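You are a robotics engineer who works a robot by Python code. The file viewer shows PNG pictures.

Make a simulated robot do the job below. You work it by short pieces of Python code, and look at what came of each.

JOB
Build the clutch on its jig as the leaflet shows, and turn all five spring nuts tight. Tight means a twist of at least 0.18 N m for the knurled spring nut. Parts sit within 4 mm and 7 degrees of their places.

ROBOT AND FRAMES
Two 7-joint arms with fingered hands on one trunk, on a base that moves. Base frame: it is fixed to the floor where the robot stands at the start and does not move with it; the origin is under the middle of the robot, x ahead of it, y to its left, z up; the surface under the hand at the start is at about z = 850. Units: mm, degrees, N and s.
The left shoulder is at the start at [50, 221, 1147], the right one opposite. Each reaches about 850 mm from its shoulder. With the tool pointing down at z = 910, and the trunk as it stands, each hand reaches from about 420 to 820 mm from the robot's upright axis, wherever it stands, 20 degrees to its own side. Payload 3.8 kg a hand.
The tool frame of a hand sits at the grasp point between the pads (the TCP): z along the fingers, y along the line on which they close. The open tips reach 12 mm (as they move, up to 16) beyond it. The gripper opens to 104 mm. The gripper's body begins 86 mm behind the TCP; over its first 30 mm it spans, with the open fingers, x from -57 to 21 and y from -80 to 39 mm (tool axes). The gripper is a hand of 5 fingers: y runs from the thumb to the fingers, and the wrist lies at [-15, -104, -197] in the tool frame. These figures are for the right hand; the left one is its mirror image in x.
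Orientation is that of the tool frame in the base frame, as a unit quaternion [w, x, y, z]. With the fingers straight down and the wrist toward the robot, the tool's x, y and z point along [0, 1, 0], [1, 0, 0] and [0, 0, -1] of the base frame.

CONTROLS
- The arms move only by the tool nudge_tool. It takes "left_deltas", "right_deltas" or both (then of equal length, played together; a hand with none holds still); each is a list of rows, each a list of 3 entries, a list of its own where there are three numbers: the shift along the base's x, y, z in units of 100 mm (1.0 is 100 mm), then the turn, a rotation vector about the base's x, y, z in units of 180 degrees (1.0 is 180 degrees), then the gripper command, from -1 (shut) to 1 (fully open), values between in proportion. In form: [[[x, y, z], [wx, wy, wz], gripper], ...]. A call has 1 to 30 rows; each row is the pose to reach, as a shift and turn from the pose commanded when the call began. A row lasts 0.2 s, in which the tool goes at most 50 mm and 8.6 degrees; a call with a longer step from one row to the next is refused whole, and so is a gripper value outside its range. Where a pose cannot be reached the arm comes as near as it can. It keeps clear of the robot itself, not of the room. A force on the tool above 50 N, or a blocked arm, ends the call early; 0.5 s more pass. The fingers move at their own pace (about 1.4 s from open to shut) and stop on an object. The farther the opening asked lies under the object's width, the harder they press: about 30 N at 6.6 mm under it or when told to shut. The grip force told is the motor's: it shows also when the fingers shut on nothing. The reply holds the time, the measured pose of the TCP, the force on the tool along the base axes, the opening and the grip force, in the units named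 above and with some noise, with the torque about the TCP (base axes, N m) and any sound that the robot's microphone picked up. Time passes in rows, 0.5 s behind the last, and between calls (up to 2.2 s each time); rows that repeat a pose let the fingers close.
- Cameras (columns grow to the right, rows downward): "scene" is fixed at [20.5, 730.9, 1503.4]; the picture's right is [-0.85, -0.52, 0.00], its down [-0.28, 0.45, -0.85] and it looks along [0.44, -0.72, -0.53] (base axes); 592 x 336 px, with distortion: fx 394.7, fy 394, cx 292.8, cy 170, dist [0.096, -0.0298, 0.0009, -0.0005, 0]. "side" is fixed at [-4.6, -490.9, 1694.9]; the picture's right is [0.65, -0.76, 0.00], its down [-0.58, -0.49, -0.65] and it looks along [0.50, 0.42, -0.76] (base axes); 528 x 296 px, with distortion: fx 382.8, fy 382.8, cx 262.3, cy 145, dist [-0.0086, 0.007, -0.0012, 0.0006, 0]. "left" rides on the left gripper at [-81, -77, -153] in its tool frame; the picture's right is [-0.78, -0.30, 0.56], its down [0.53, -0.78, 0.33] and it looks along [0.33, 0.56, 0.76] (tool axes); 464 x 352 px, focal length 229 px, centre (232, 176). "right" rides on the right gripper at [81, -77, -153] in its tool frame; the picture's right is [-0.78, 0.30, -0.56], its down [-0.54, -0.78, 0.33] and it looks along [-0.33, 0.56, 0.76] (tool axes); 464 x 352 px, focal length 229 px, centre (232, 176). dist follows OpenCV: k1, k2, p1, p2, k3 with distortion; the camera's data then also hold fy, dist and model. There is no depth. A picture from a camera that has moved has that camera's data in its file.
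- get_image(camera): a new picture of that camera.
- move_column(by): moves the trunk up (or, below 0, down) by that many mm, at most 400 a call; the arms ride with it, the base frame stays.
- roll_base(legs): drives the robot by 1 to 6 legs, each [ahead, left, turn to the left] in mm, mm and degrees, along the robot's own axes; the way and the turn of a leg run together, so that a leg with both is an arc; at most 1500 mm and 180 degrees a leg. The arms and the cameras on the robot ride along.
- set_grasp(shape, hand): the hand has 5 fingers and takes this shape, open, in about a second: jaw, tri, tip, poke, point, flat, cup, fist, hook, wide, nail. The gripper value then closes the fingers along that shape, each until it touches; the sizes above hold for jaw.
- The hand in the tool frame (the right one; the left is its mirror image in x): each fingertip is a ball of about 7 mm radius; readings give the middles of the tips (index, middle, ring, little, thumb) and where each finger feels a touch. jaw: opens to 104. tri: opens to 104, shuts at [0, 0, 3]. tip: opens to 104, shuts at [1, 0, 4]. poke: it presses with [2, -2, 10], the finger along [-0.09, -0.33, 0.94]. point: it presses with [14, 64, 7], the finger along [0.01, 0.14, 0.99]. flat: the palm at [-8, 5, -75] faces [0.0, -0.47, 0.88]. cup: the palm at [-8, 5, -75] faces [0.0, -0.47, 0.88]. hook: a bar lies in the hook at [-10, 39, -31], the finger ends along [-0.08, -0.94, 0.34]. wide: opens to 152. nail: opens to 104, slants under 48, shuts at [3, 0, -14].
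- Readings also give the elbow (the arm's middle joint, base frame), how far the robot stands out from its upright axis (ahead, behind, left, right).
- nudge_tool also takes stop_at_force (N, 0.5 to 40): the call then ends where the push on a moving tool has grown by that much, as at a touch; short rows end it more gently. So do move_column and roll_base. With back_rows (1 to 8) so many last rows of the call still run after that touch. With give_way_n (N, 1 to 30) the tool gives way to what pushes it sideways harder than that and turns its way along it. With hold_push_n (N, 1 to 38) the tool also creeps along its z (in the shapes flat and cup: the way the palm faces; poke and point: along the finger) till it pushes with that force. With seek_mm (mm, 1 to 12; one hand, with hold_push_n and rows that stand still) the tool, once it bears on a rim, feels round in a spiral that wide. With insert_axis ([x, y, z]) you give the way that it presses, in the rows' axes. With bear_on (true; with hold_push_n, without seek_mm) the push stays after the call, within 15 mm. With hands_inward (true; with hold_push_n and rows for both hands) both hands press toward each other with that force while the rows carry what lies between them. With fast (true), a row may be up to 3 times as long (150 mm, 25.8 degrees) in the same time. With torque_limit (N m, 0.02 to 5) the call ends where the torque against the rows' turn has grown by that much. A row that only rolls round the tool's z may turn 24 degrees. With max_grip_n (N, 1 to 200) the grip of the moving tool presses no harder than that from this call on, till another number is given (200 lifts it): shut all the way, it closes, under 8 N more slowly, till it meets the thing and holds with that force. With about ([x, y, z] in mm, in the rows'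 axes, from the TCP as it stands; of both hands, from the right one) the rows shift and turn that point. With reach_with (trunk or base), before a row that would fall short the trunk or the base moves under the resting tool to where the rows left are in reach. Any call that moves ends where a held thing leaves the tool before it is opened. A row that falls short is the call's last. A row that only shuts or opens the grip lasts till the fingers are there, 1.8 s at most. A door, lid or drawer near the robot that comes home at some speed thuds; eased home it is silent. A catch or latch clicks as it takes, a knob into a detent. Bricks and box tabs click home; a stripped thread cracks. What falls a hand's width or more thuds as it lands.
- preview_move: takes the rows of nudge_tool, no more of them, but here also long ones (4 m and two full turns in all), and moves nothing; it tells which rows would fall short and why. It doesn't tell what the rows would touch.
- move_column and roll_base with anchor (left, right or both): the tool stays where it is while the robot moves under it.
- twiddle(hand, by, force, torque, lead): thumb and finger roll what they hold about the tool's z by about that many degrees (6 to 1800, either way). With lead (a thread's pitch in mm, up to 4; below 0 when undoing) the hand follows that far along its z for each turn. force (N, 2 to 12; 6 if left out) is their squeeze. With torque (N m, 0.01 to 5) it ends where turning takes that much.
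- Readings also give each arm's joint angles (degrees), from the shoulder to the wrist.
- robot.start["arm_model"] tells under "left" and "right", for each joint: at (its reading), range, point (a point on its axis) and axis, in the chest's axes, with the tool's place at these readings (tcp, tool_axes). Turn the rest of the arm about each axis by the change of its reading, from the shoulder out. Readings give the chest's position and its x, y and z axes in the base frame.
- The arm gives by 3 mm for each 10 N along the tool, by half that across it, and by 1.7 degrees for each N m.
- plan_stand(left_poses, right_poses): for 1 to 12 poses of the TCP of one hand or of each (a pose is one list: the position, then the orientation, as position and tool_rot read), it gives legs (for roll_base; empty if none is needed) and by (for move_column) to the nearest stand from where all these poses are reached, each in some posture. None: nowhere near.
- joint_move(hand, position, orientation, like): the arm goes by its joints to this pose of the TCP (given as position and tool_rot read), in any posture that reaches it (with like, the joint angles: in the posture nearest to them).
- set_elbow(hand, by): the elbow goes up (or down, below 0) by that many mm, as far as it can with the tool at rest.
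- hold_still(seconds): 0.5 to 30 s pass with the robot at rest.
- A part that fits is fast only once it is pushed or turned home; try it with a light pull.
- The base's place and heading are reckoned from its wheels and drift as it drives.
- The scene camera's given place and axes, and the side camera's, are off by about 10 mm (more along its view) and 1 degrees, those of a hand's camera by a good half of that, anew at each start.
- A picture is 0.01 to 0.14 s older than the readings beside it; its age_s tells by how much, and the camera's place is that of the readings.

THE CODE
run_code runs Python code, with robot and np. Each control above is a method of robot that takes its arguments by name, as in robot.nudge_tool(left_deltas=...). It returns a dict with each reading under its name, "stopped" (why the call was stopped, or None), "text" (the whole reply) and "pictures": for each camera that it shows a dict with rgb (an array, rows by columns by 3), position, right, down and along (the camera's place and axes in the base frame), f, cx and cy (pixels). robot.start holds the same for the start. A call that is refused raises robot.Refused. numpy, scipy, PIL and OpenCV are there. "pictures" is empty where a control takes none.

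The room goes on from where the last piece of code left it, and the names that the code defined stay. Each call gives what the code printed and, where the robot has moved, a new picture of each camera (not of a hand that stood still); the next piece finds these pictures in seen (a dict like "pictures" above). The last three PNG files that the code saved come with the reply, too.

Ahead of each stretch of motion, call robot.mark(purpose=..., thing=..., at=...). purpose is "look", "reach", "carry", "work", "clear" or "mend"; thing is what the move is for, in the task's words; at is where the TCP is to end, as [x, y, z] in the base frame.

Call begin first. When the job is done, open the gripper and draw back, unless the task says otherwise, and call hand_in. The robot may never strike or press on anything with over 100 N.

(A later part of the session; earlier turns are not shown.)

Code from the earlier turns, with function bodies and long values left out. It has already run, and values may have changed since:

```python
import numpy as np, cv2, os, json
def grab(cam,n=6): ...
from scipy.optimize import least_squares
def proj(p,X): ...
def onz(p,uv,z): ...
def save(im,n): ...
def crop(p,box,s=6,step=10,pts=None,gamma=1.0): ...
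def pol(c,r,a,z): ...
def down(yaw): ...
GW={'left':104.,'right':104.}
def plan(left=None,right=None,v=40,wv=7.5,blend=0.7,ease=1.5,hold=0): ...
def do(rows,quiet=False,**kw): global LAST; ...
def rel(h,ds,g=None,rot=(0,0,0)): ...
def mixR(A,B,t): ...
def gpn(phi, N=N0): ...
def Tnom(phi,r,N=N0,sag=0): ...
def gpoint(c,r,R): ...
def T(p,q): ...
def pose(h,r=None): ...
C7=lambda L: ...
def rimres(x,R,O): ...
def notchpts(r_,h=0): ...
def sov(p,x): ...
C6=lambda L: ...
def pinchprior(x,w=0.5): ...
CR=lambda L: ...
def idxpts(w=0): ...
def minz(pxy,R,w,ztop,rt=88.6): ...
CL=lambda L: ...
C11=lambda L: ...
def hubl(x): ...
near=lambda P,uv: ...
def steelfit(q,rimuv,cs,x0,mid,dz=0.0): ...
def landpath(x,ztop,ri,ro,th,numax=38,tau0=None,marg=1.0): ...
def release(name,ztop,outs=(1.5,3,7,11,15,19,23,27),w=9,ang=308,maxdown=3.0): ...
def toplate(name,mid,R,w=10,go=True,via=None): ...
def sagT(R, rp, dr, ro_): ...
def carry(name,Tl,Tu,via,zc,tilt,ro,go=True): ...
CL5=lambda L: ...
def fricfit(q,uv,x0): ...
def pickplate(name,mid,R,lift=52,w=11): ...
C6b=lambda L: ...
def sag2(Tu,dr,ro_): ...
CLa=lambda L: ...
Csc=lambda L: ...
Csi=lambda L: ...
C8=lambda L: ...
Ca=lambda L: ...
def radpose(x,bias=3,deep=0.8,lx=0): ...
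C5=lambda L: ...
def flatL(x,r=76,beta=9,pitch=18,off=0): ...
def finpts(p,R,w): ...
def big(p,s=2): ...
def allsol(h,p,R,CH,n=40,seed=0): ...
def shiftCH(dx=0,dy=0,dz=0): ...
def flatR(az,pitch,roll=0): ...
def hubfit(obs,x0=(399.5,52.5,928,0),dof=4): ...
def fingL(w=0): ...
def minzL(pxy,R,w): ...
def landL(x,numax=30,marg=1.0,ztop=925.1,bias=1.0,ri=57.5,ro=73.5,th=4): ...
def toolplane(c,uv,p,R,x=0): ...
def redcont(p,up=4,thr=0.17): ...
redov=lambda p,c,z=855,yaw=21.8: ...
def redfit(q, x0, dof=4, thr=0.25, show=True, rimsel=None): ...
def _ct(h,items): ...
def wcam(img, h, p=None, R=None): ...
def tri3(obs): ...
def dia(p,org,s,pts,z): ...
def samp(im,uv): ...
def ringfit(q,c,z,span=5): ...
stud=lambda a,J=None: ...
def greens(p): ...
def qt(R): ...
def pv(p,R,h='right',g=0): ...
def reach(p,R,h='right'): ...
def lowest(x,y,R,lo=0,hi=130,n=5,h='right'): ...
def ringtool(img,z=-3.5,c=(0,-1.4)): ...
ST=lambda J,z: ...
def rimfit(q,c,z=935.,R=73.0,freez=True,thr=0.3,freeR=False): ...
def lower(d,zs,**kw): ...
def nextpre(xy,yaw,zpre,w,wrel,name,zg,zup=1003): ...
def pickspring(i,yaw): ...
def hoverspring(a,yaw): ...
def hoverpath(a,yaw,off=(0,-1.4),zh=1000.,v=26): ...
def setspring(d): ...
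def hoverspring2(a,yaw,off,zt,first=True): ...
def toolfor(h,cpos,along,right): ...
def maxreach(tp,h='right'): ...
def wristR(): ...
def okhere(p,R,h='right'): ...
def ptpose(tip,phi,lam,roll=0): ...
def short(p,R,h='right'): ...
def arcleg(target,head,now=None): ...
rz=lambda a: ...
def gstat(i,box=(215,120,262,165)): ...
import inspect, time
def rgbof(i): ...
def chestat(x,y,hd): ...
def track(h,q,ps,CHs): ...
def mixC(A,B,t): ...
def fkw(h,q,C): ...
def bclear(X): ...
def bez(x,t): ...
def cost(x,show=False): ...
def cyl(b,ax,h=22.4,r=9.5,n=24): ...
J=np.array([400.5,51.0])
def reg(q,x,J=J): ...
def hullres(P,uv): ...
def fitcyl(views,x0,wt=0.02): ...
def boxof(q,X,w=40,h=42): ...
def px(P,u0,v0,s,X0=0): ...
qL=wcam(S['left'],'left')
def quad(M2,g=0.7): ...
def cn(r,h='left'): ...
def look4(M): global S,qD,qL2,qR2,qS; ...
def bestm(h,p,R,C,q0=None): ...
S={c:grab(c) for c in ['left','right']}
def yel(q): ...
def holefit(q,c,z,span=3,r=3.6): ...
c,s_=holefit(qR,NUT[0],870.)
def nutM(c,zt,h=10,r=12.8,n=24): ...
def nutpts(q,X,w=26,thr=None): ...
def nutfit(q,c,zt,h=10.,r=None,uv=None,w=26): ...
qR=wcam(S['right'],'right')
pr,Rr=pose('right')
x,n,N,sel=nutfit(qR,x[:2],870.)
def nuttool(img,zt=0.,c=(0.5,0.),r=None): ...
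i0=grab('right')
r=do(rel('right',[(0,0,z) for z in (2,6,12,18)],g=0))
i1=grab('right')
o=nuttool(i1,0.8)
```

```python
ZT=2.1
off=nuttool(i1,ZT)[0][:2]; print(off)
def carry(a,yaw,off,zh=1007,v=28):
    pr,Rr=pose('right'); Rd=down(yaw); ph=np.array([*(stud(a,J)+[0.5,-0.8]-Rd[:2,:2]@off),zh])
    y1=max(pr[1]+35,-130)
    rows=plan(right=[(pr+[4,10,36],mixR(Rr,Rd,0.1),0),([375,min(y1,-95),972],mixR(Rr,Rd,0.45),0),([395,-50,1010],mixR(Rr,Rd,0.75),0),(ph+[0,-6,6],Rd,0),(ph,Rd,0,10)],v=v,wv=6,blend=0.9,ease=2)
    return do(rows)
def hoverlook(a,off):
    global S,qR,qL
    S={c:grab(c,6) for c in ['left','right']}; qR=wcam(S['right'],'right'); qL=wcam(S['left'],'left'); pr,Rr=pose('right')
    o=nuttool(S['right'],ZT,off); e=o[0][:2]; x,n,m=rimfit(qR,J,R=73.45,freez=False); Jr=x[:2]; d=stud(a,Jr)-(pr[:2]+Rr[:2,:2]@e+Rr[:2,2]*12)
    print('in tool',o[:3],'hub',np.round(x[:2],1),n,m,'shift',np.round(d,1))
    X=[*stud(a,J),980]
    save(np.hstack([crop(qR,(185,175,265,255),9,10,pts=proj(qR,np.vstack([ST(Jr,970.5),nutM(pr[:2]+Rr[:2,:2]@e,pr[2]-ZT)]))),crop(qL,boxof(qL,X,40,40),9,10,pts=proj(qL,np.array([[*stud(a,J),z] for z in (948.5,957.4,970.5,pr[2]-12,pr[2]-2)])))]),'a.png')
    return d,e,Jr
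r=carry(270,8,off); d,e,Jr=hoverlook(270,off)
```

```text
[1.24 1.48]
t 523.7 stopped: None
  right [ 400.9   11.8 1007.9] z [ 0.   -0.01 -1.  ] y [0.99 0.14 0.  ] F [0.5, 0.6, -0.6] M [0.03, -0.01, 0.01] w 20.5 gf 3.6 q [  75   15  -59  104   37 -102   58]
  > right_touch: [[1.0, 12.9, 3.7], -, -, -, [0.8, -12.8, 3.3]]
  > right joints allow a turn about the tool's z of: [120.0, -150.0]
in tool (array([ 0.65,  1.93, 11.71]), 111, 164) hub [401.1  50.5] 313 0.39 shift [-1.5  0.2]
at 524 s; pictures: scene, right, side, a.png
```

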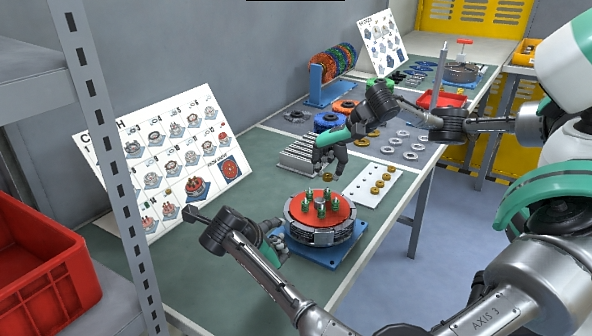

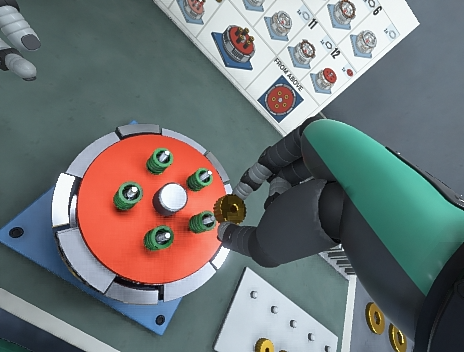

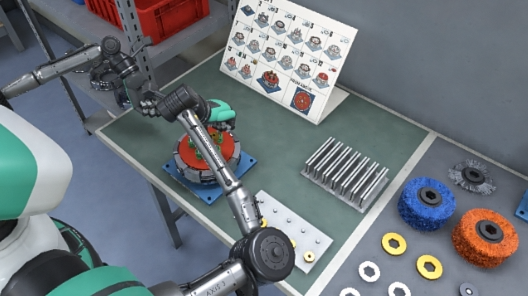

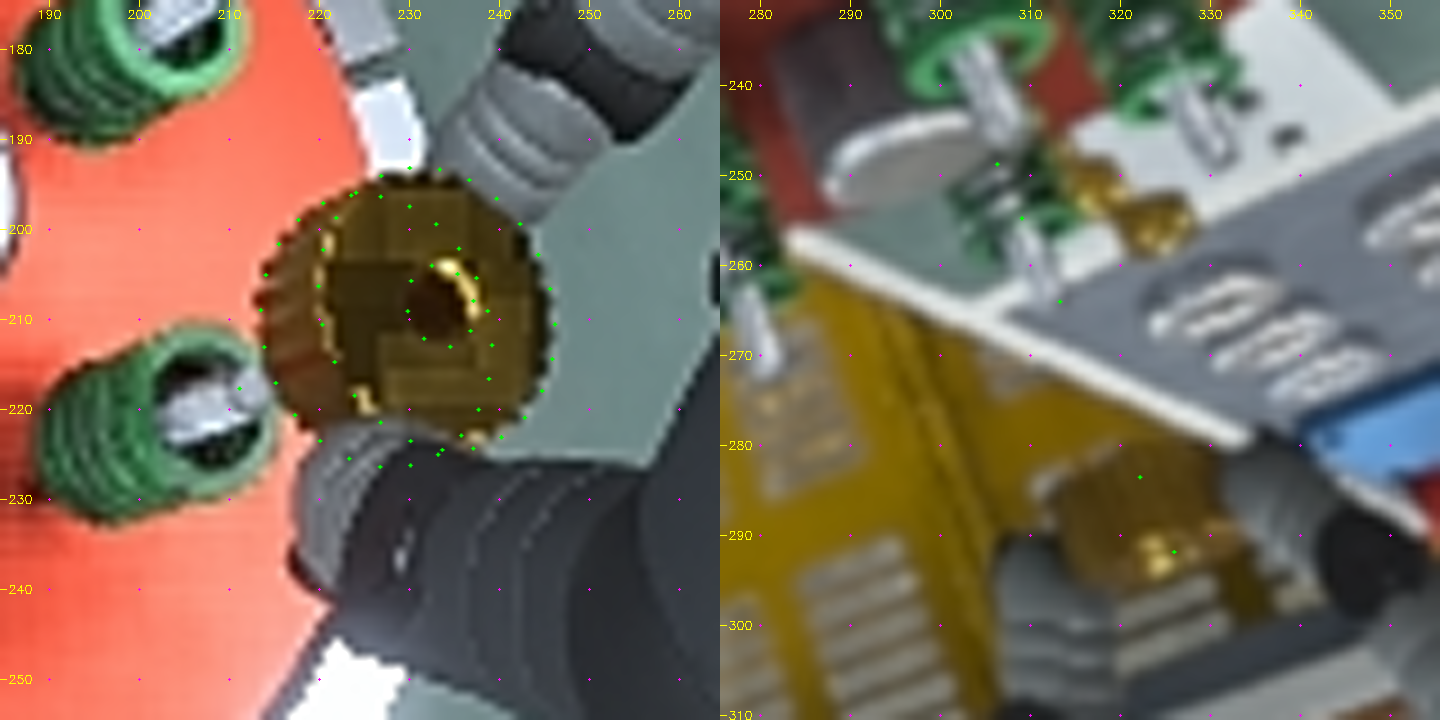

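```python
pr,Rr=pose('right'); st=onz(qR,[(212.0,217.6)],970.5) ; print(st)
st=np.ravel(st)[:2]; d=st-(pr[:2]+Rr[:2,:2]@off+Rr[:2,2]*12); print(d)
robot.mark(purpose='carry',thing='first spring nut',at=[*map(float,pr[:2]+d),980])
r=lower(d,[-3,-9,-15,-20,-22.5,-22.5])
S={c:grab(c,6) for c in ['left','right']}; qR=wcam(S['right'],'right'); qL=wcam(S['left'],'left'); pr,Rr=pose('right')
x,n,m=rimfit(qR,J,R=73.45,freez=False); print(x,n,m,'vs nut',stud(270,x[:2])-(pr[:2]+Rr[:2,:2]@off+Rr[:2,2]*12))
def upright(q,X,w=34,s=10,gamma=0.8,pts=None):
    # picture about X, turned so that base z points up
    P=proj(q,np.array([X,np.array(X)+[0,0,10]])); ang=np.degrees(np.arctan2(P[1,0]-P[0,0],-(P[1,1]-P[0,1])))
    A=cv2.getRotationMatrix2D(tuple(map(float,P[0])),ang,s); A[:,2]+=np.array([w*s,w*s])-P[0]
    im=cv2.warpAffine(q['rgb'],A,(2*w*s,2*w*s),flags=cv2.INTER_CUBIC); im=(255*(im/255.)**gamma).astype(np.uint8)
    if pts is not None:
        for u,v in proj(q,np.asarray(pts))@A[:,:2].T+A[:,2]: cv2.circle(im,(int(u),int(v)),2,(255,0,255),-1)
    return im
def two(a,zs=(948.5,957.4,970.5),Jr=None):
    X=[*stud(a,J),968]; P=[[*stud(a,J),z] for z in zs]
    save(np.hstack([crop(qR,(196,178,264,246),10,10,gamma=0.8),upright(qL,X,pts=P)]),'a.png')
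two(270)
```

```text
[[401.87  12.02 970.5 ]]
[-0.38 -1.13]
t 525.1 stopped: None
  right [399.4   9.4 983.8] z [ 0.01 -0.01 -1.  ] y [0.99 0.14 0.01] F [0.1, -0.1, 0.1] M [0.0, 0.0, -0.01] w 20.5 gf 4.2 q [  72   16  -60  105   35 -100   58]
  > right_touch: [[1.2, 12.9, 3.9], -, -, -, [0.4, -12.7, 2.3]]
  > right joints allow a turn about the tool's z of: [120.0, -150.0]
[400.44  49.05 935.    73.45] 322 0.36 vs nut [-0.19  0.58]
at 525 s; pictures: scene, right, side, a.png
```

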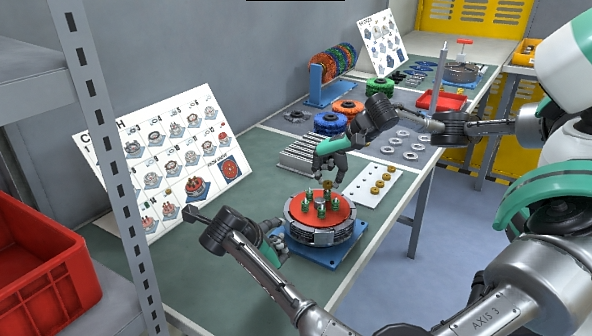

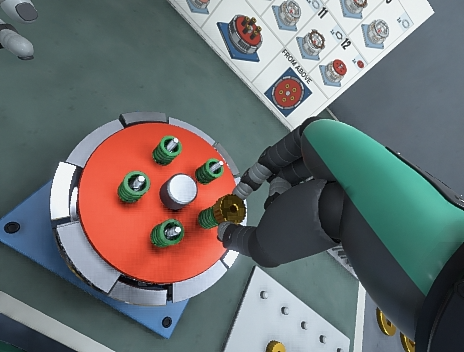

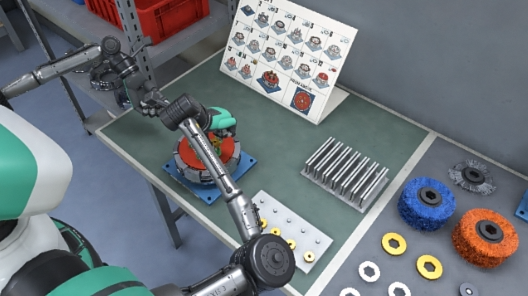

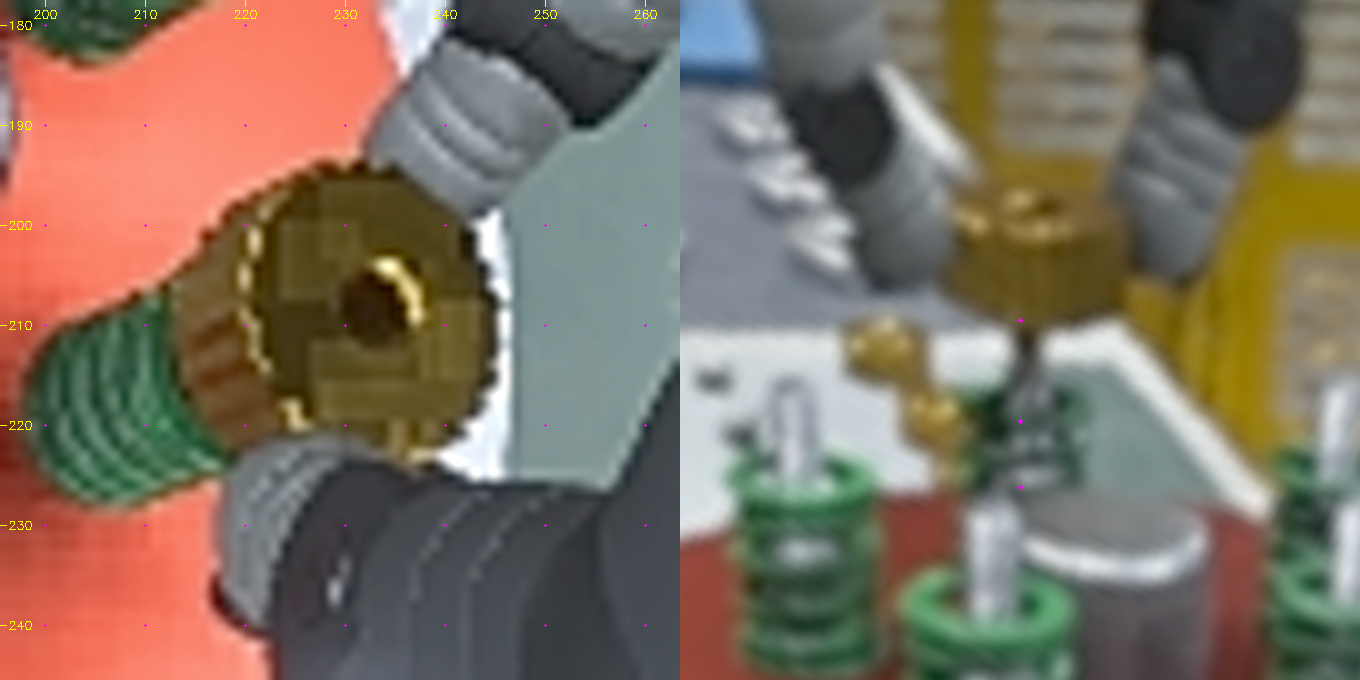

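```python
r=lower([0.7,-0.1],[0,-0.7,-1.5,-2.5,-3.5,-4.5,-5.5,-6.5,-7.5,-8.5],stop_at_force=1.6); print(r['text'].split('\n')[-3:], r['right_fingertips'][0],r['right_fingertips'][4])
def snap():
    global S,qR,qL
    S={c:grab(c,6) for c in ['left','right']}; qR=wcam(S['right'],'right'); qL=wcam(S['left'],'left')
snap(); two(270)
```

```text
t 527.1 stopped: stopped in row 7 (right hand): the force on the tool changed by as much as was asked; the commanded pose now lies on the row's line, as far along as the tool got
  right [400.7   9.2 980.8] z [ 0.   -0.01 -1.  ] y [0.99 0.14 0.  ] F [-0.9, -0.1, -0.4] M [-0.01, 0.03, -0.03] w 21.0 gf 3.8 q [ 72  16 -60 105  35 -99  58]
  > right_touch: [[1.0, 13.4, 4.2], -, -, -, [1.4, -12.7, 2.8]]
  > right joints allow a turn about the tool's z of: [120.0, -150.0]
  > stopped in row 7 (right hand): the force on the tool changed by as much as was asked; the commanded pose now lies on the row's line, as far along as the tool got
['chest position: [-96.7, -24.2, 1159.4]', 'chest axes: [[0.9912, -0.0053, -0.1324], [0.0053, 1.0, -0.0001], [0.1324, -0.0006, 0.9912]]', "stopped in row 7 (right hand): the force on the tool changed by as much as was asked; the commanded pose now lies on the row's line, as far along as the tool got"] [-0.2, 18.0, 3.6] [0.6, -18.2, 2.9]
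at 527 s; pictures: scene, right, side, a.png
```

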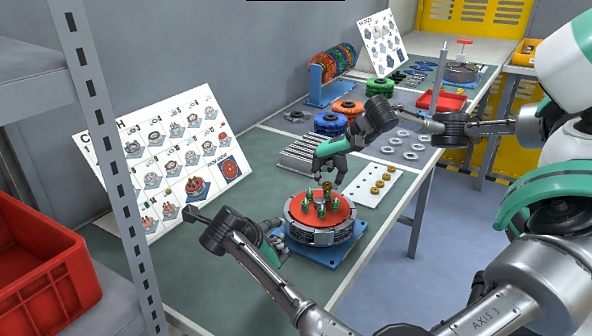

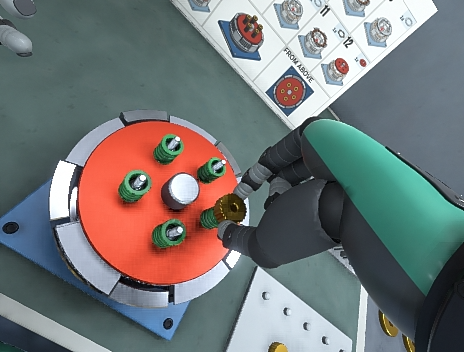

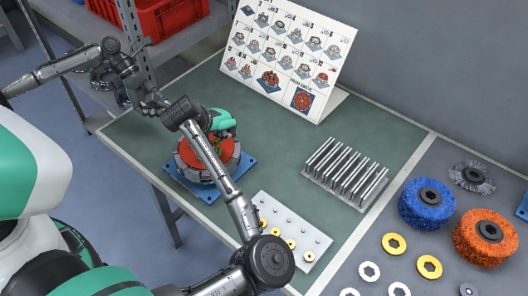

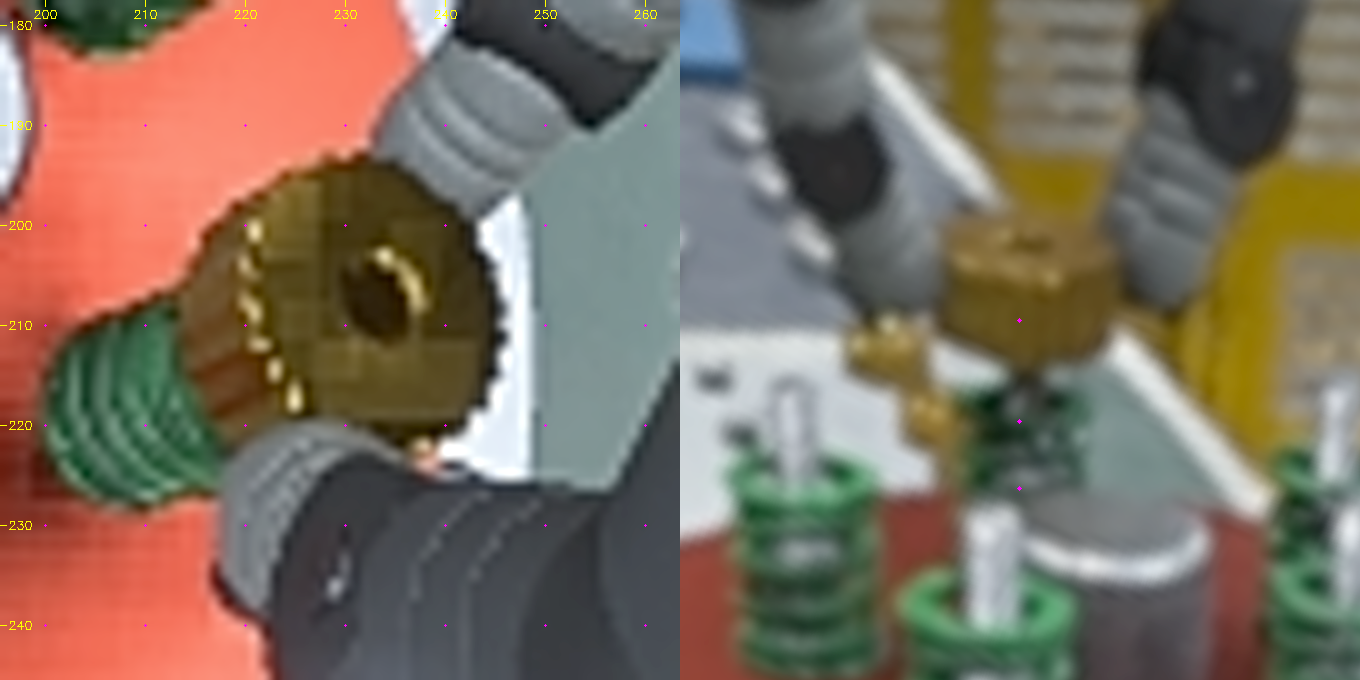

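```python
i2=grab('right',12); il=grab('left',12); qL=wcam(il,'left')
qq=wcam(i1,'right',np.array([0,0,1000.]),down(0)); P=proj(qq,nutM([off[1],off[0]],1000-ZT,r=12.8))
save(np.vstack([np.hstack([crop(i,(207,186,253,232),15,10,gamma=0.6,pts=P) for i in (i1,i2)]),np.hstack([upright(qL,[*stud(270,J),970],w=23,s=15,gamma=0.8),crop(i2,(207,186,253,232),15,100,gamma=0.5)])]),'a.png')
```

```text
at 527 s; pictures: a.png
```

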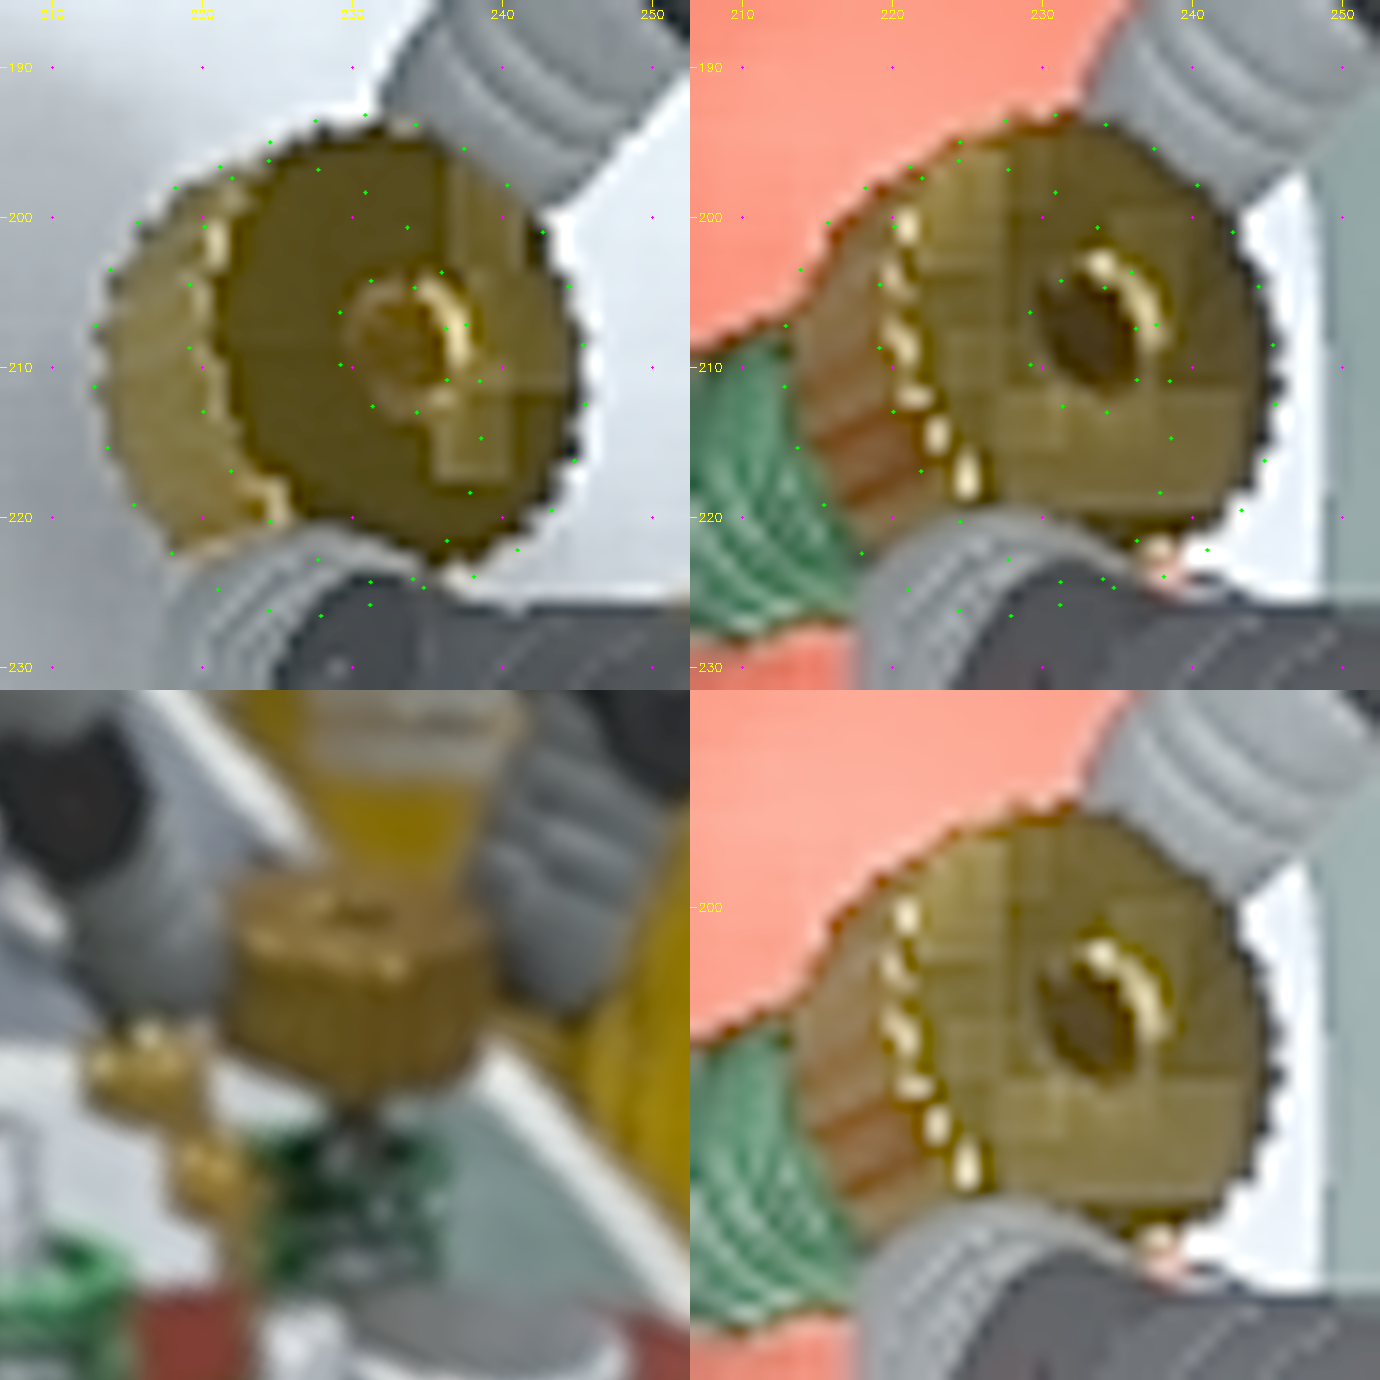

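```python
pr,Rr=pose('right'); robot.mark(purpose='work',thing='first spring nut',at=pr.tolist())
rows={'right_deltas':[[[0,0,0],[0,0,-a/180],-1] for a in (0,0,4,10,16,22,26,26)]}
r=do(rows,hold_push_n=2.5,max_grip_n=6,about=[float(v) for v in Rr@[0.7,0.5,4]]); print(r['right_fingertips'][0],r['right_fingertips'][4]); print(r['text'].split('\n')[-2:])
snap(); two(270)
```

```text
t 529.0 stopped: None
  right [401.   10.9 973.5] z [ 0.01  0.   -1.  ] y [ 0.95 -0.31  0.01] F [-1.3, 0.1, 2.2] M [-0.02, -0.02, 0.02] w 19.8 gf 6.0 q [  72    8  -62   99   25 -114   79]
  > right_touch: [[-0.9, 11.8, 3.7], -, -, -, [0.3, -13.3, 2.1]]
  > right joints allow a turn about the tool's z of: [100.0, -180.0]
[0.5, 16.9, 4.1] [-0.5, -18.5, 3.2]
['chest position: [-96.9, -24.3, 1159.5]', 'chest axes: [[0.9912, -0.0053, -0.1321], [0.0054, 1.0, 0.0], [0.1321, -0.0007, 0.9912]]']
at 529 s; pictures: scene, right, side, a.png
```

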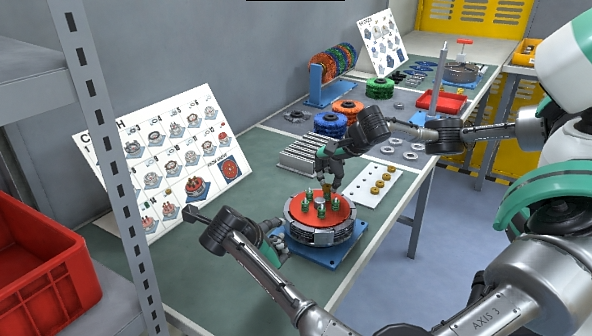

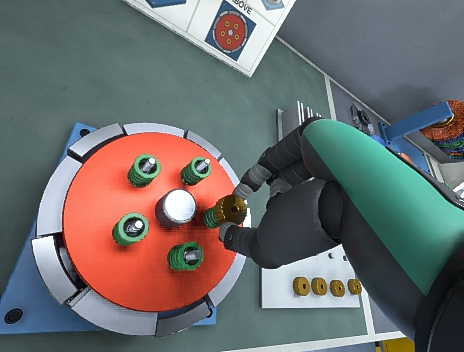

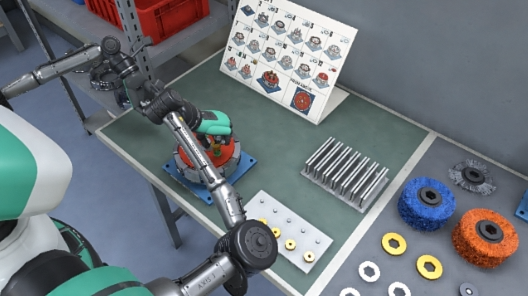

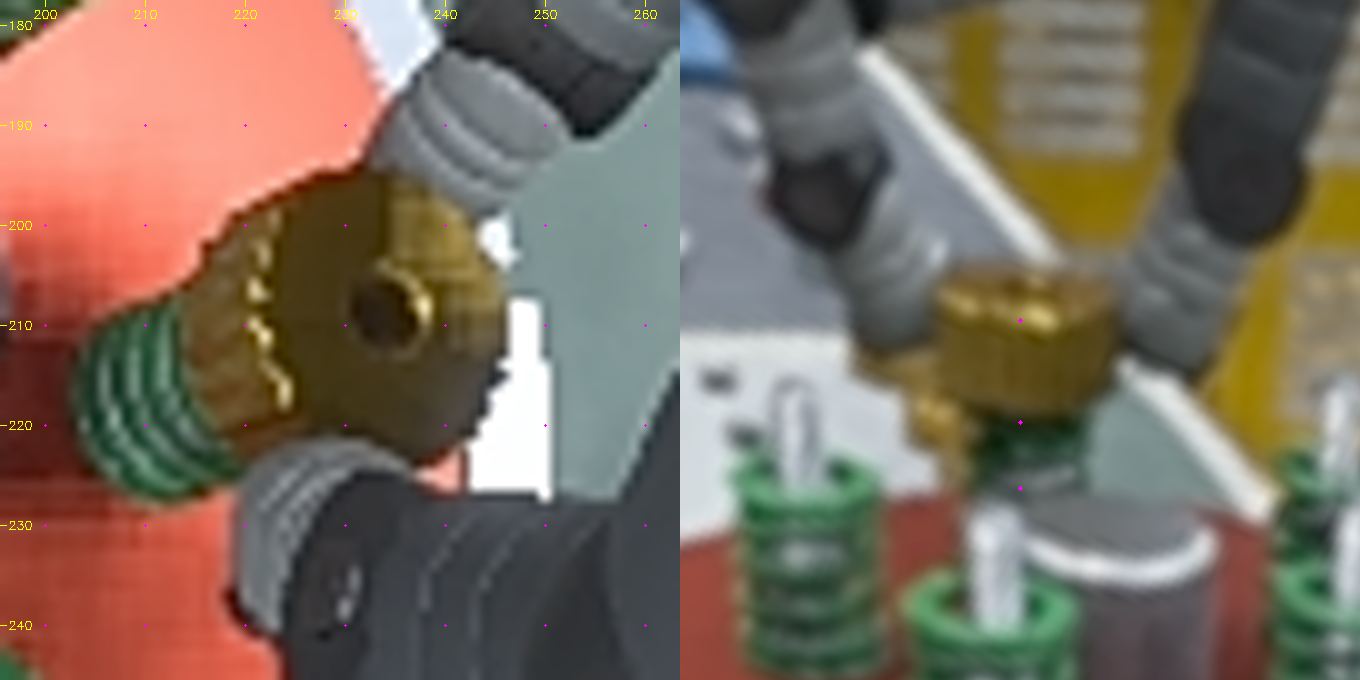

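```python
S0=dict(S); qR0=qR; qL0=qL; p0=pose('right')[0]
r=robot.twiddle(hand='right',by=360,force=5,lead=1.0,torque=0.25); LAST=r; print(r['text'])
snap(); X=[*stud(270,J),965]; P=[[*stud(270,J),z] for z in (948.5,957.4,970.5)]
save(np.vstack([np.hstack([crop(q,(196,178,264,246),10,10,gamma=0.8) for q in (qR0,qR)]),np.hstack([upright(q,X,pts=P) for q in (qL0,dict(qL0,rgb=qL['rgb']))])]),'a.png')
```

```text
clock: 549.5
left_position: [407.7, 205.2, 968.7]
left_tool_rot: [0.0, 0.0, 0.759, -0.651]
left_force: [-0.5, 0.6, 0.4]
left_moment: [0.02, -0.01, 0.02]
left_width: 19.1
left_grasp_force: 0.0
left_shape: tip
left_fingertips: [[0.0, 17.2, 4.1], [8.7, -4.6, -47.0], [25.0, -6.4, -55.3], [36.5, -8.0, -62.3], [1.0, -18.4, 3.1]]
left_joint angles: [60.7, 64.9, -50.3, 87.0, 117.4, -81.9, 105.2]
left_elbow: [71.2, 450.5, 1082.0]
right_position: [399.7, 9.0, 971.5]
right_tool_rot: [0.002, 0.809, 0.588, 0.002]
right_force: [0.5, 0.4, 0.1]
right_moment: [0.03, 0.0, 0.0]
right_width: 24.2
right_grasp_force: 0.0
right_shape: tip
right_fingertips: [[6.9, 19.7, 5.3], [-8.6, -3.1, -51.0], [-25.2, -5.6, -59.0], [-36.8, -5.8, -65.0], [-7.9, -21.6, 2.5]]
right_joint angles: [71.9, 8.0, -62.5, 98.8, 24.8, -113.7, 79.2]
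right_elbow: [211.6, -263.9, 1038.7]
trunk travel left (down, up): [-232.0, 224.0]
robot x, y, heading: [-103.0, -21.8, -0.2]
stands out: [554.0, 385.0, 545.0, 349.0]
chest position: [-96.6, -24.2, 1159.4]
chest axes: [[0.9912, -0.0053, -0.1325], [0.0053, 1.0, -0.0001], [0.1325, -0.0006, 0.9912]]
fingers rolled: 360.0
strokes: 10
at 550 s; pictures: scene, right, side, a.png
```

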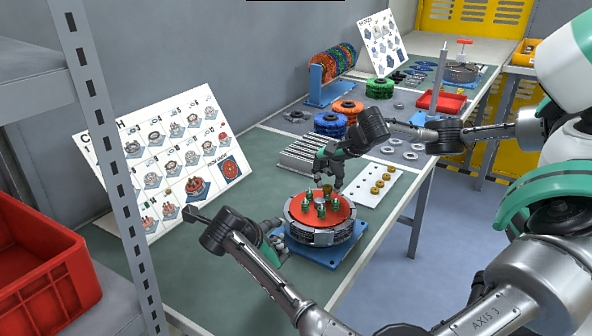

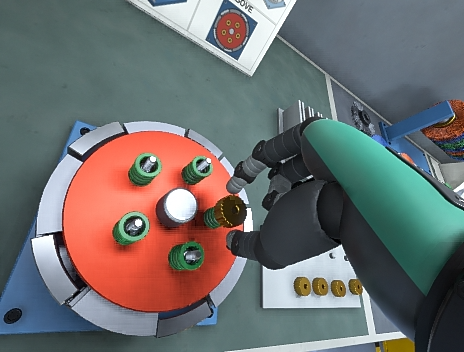

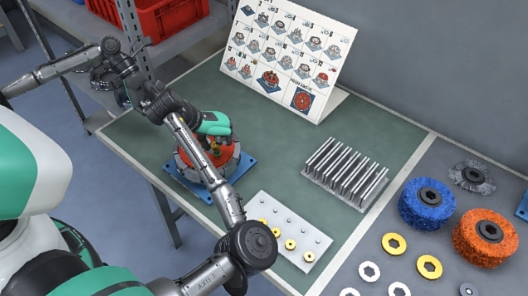

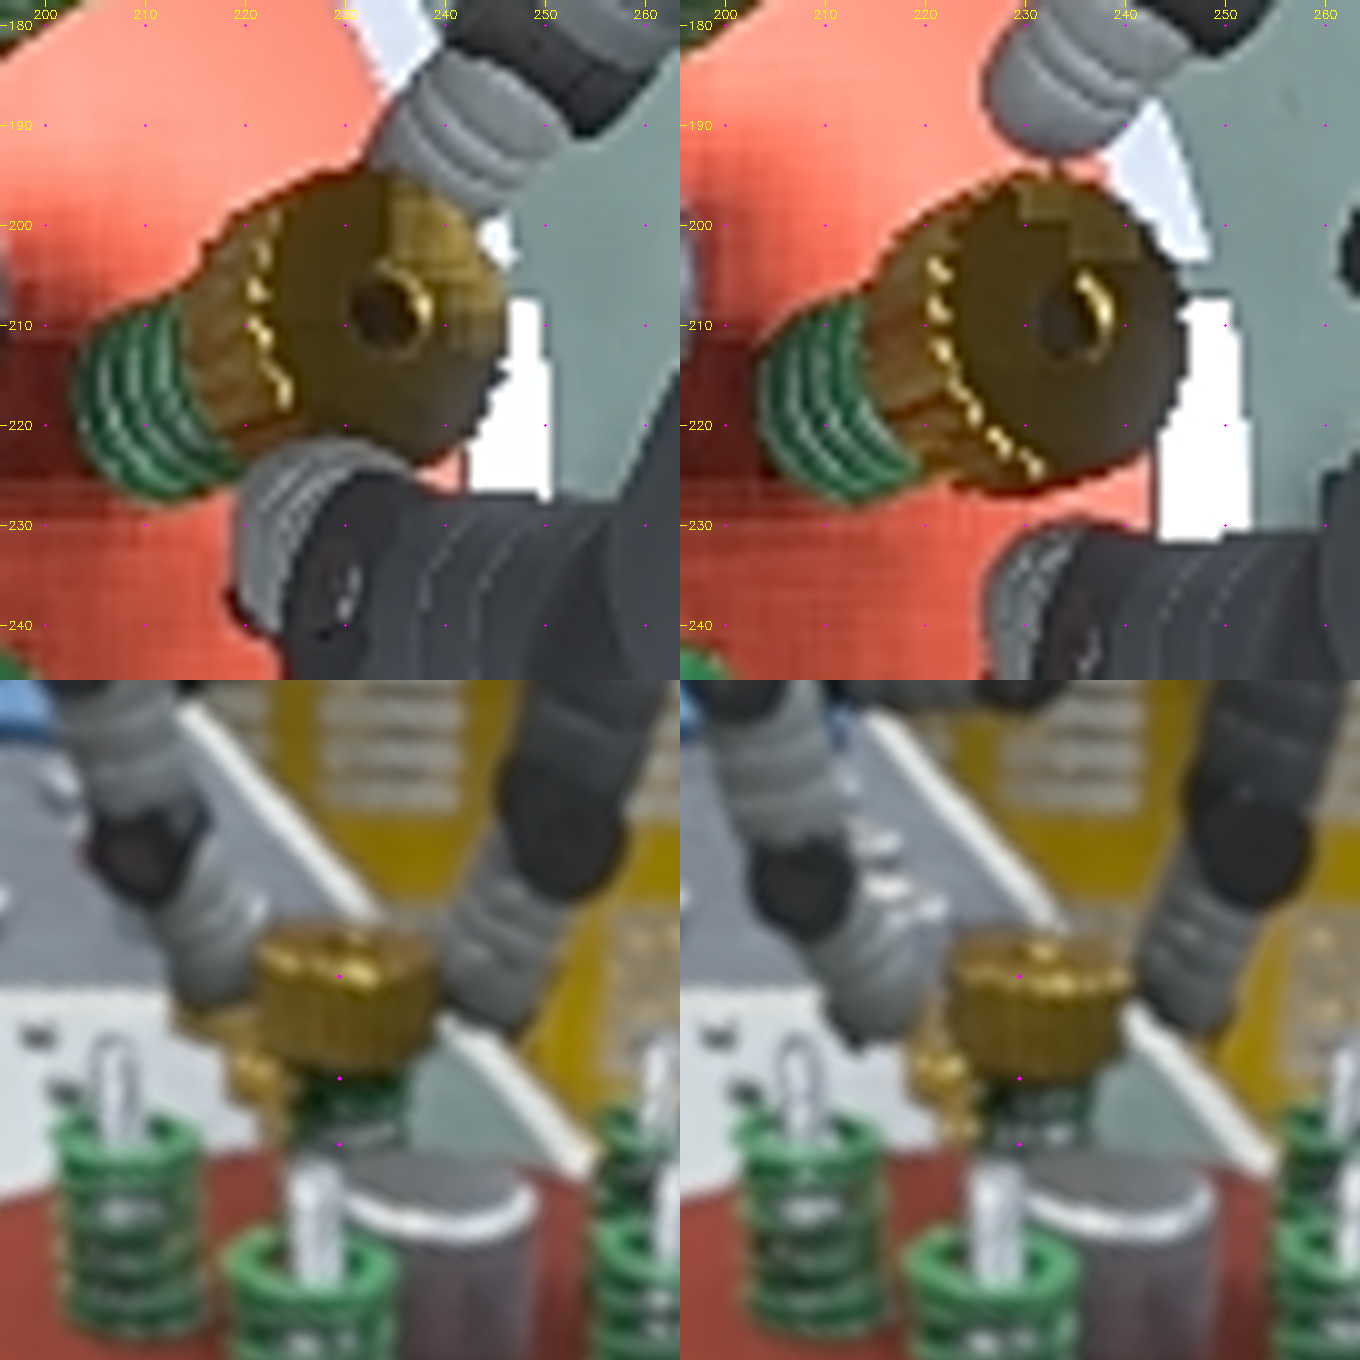

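```python
def tw(by=1080,force=6,lead=1.0,torque=0.25,a=270):
    global LAST,qR0,qL0
    qR0=qR; qL0=qL; t0=time.time()
    r=robot.twiddle(hand='right',by=by,force=force,lead=lead,torque=torque); LAST=r; GW['right']=r['right_width']
    print([l for l in r['text'].split('\n') if not l.startswith(('left_','chest','stands','robot x','trunk','right_elbow','right_shape','right_fingertips'))],r['right_fingertips'][0],r['right_fingertips'][4],round(time.time()-t0))
    snap(); X=[*stud(a,J),965]; P=[[*stud(a,J),z] for z in (948.5,957.4,970.5)]
    save(np.vstack([np.hstack([crop(q,(196,178,264,246),10,10,gamma=0.8) for q in (qR0,qR)]),np.hstack([upright(q,X,pts=P) for q in (qL0,dict(qL0,rgb=qL['rgb']))])]),'a.png')
    return r
r=tw()
```

```text
['clock: 626.0', 'right_position: [399.6, 29.8, 970.6]', 'right_tool_rot: [-0.002, 0.751, 0.661, 0.011]', 'right_force: [0.2, 0.0, 0.2]', 'right_mean force: [0.11, -0.07, 0.44]', 'right_moment: [0.01, -0.03, -0.01]', 'right_width: 32.6', 'right_grasp_force: 0.1', 'right_joint angles: [83.4, 13.7, -74.2, 100.5, 39.7, -100.7, 82.1]', 'fingers rolled: 1080.0', 'strokes: 25'] [1.9, 21.5, 4.5] [-0.1, -22.1, 2.6] 205
at 626 s; pictures: scene, right, side, a.png
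```

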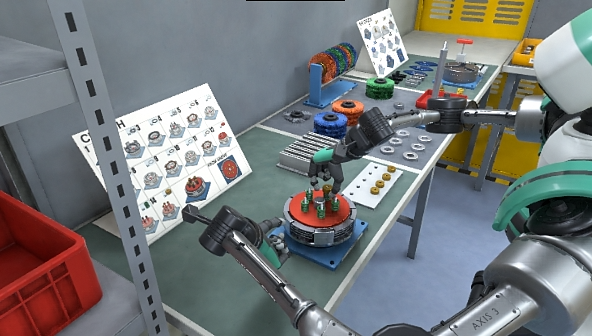

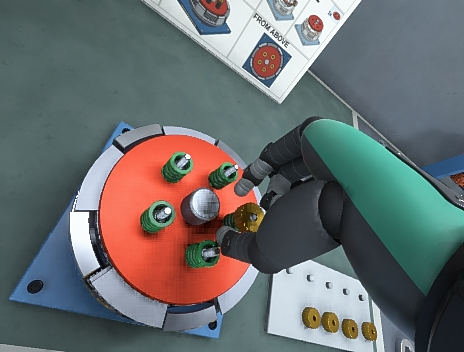

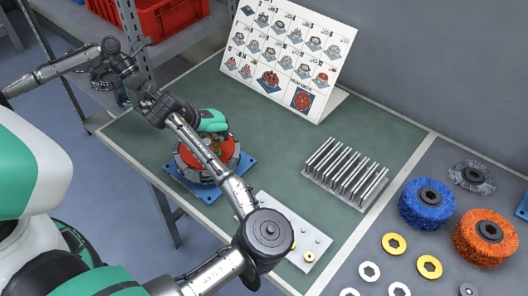

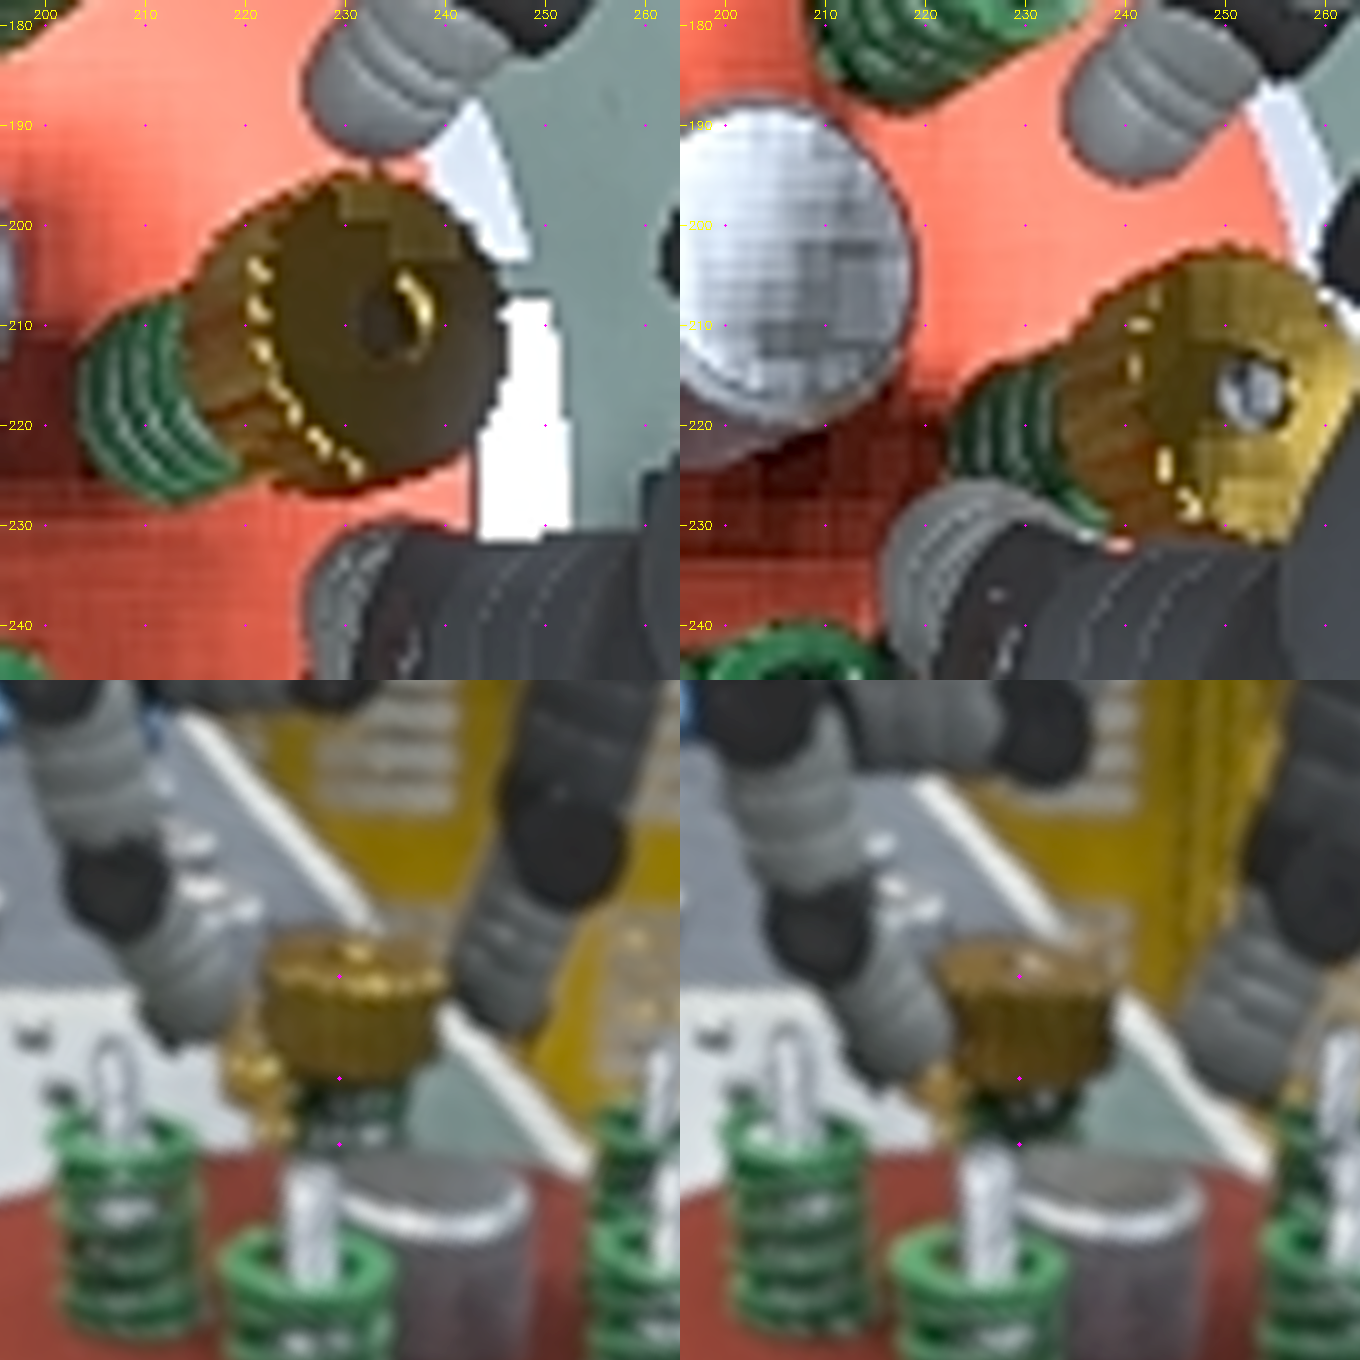

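```python
print(r['text'][-400:]); print({k:v for k,v in r.items() if k not in ('text','pictures') and not k.startswith(('left','right'))})
x,n,m=rimfit(qR,J,R=73.45,freez=True); print(x,n,m); x,n,m=rimfit(qR,J,R=73.45,freez=False); print(x,n,m); Jr=x[:2]
x0_=rimfit(qR0,J,R=73.45,freez=False); print(x0_)
save(np.hstack([crop(q,b,5,20,pts=proj(q,np.vstack([ST(j,970.5),pol(j,13.7,np.arange(0,360,30),956.)]))) for q,j,b in ((qR0,x0_[0][:2],(105,135,255,285)),(qR,Jr,(125,135,275,285)))]),'a.png')
X=[*J,950]
save(np.hstack([upright(q,X,w=75,s=5) for q in (qL0,dict(qL0,rgb=qL['rgb']))]),'b.png')
```

```text
right_joint angles: [83.4, 13.7, -74.2, 100.5, 39.7, -100.7, 82.1]
right_elbow: [222.3, -289.7, 1092.6]
trunk travel left (down, up): [-232.0, 225.0]
robot x, y, heading: [-103.0, -21.8, -0.2]
stands out: [555.0, 385.0, 545.0, 349.0]
chest position: [-96.8, -25.6, 1159.7]
chest axes: [[0.9911, -0.0053, -0.1332], [0.0053, 1.0, -0.0001], [0.1332, -0.0006, 0.9911]]
fingers rolled: 1080.0
strokes: 25
{'stopped': None, 'clock': 626.0, 'trunk travel left (down, up)': [-232.0, 225.0], 'robot x, y, heading': [-103.0, -21.8, -0.2], 'stands out': [555.0, 385.0, 545.0, 349.0], 'chest position': [-96.8, -25.6, 1159.7], 'chest axes': [[0.9911, -0.0053, -0.1332], [0.0053, 1.0, -0.0001], [0.1332, -0.0006, 0.9911]], 'fingers rolled': 1080.0, 'strokes': 25}
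[401.09  50.07 935.35  73.45] 324 0.27
[401.14  50.06 935.    73.45] 325 0.26
(array([399.75,  48.25, 935.  ,  73.45]), 380, 0.22)
at 626 s; pictures: a.png, b.png
```

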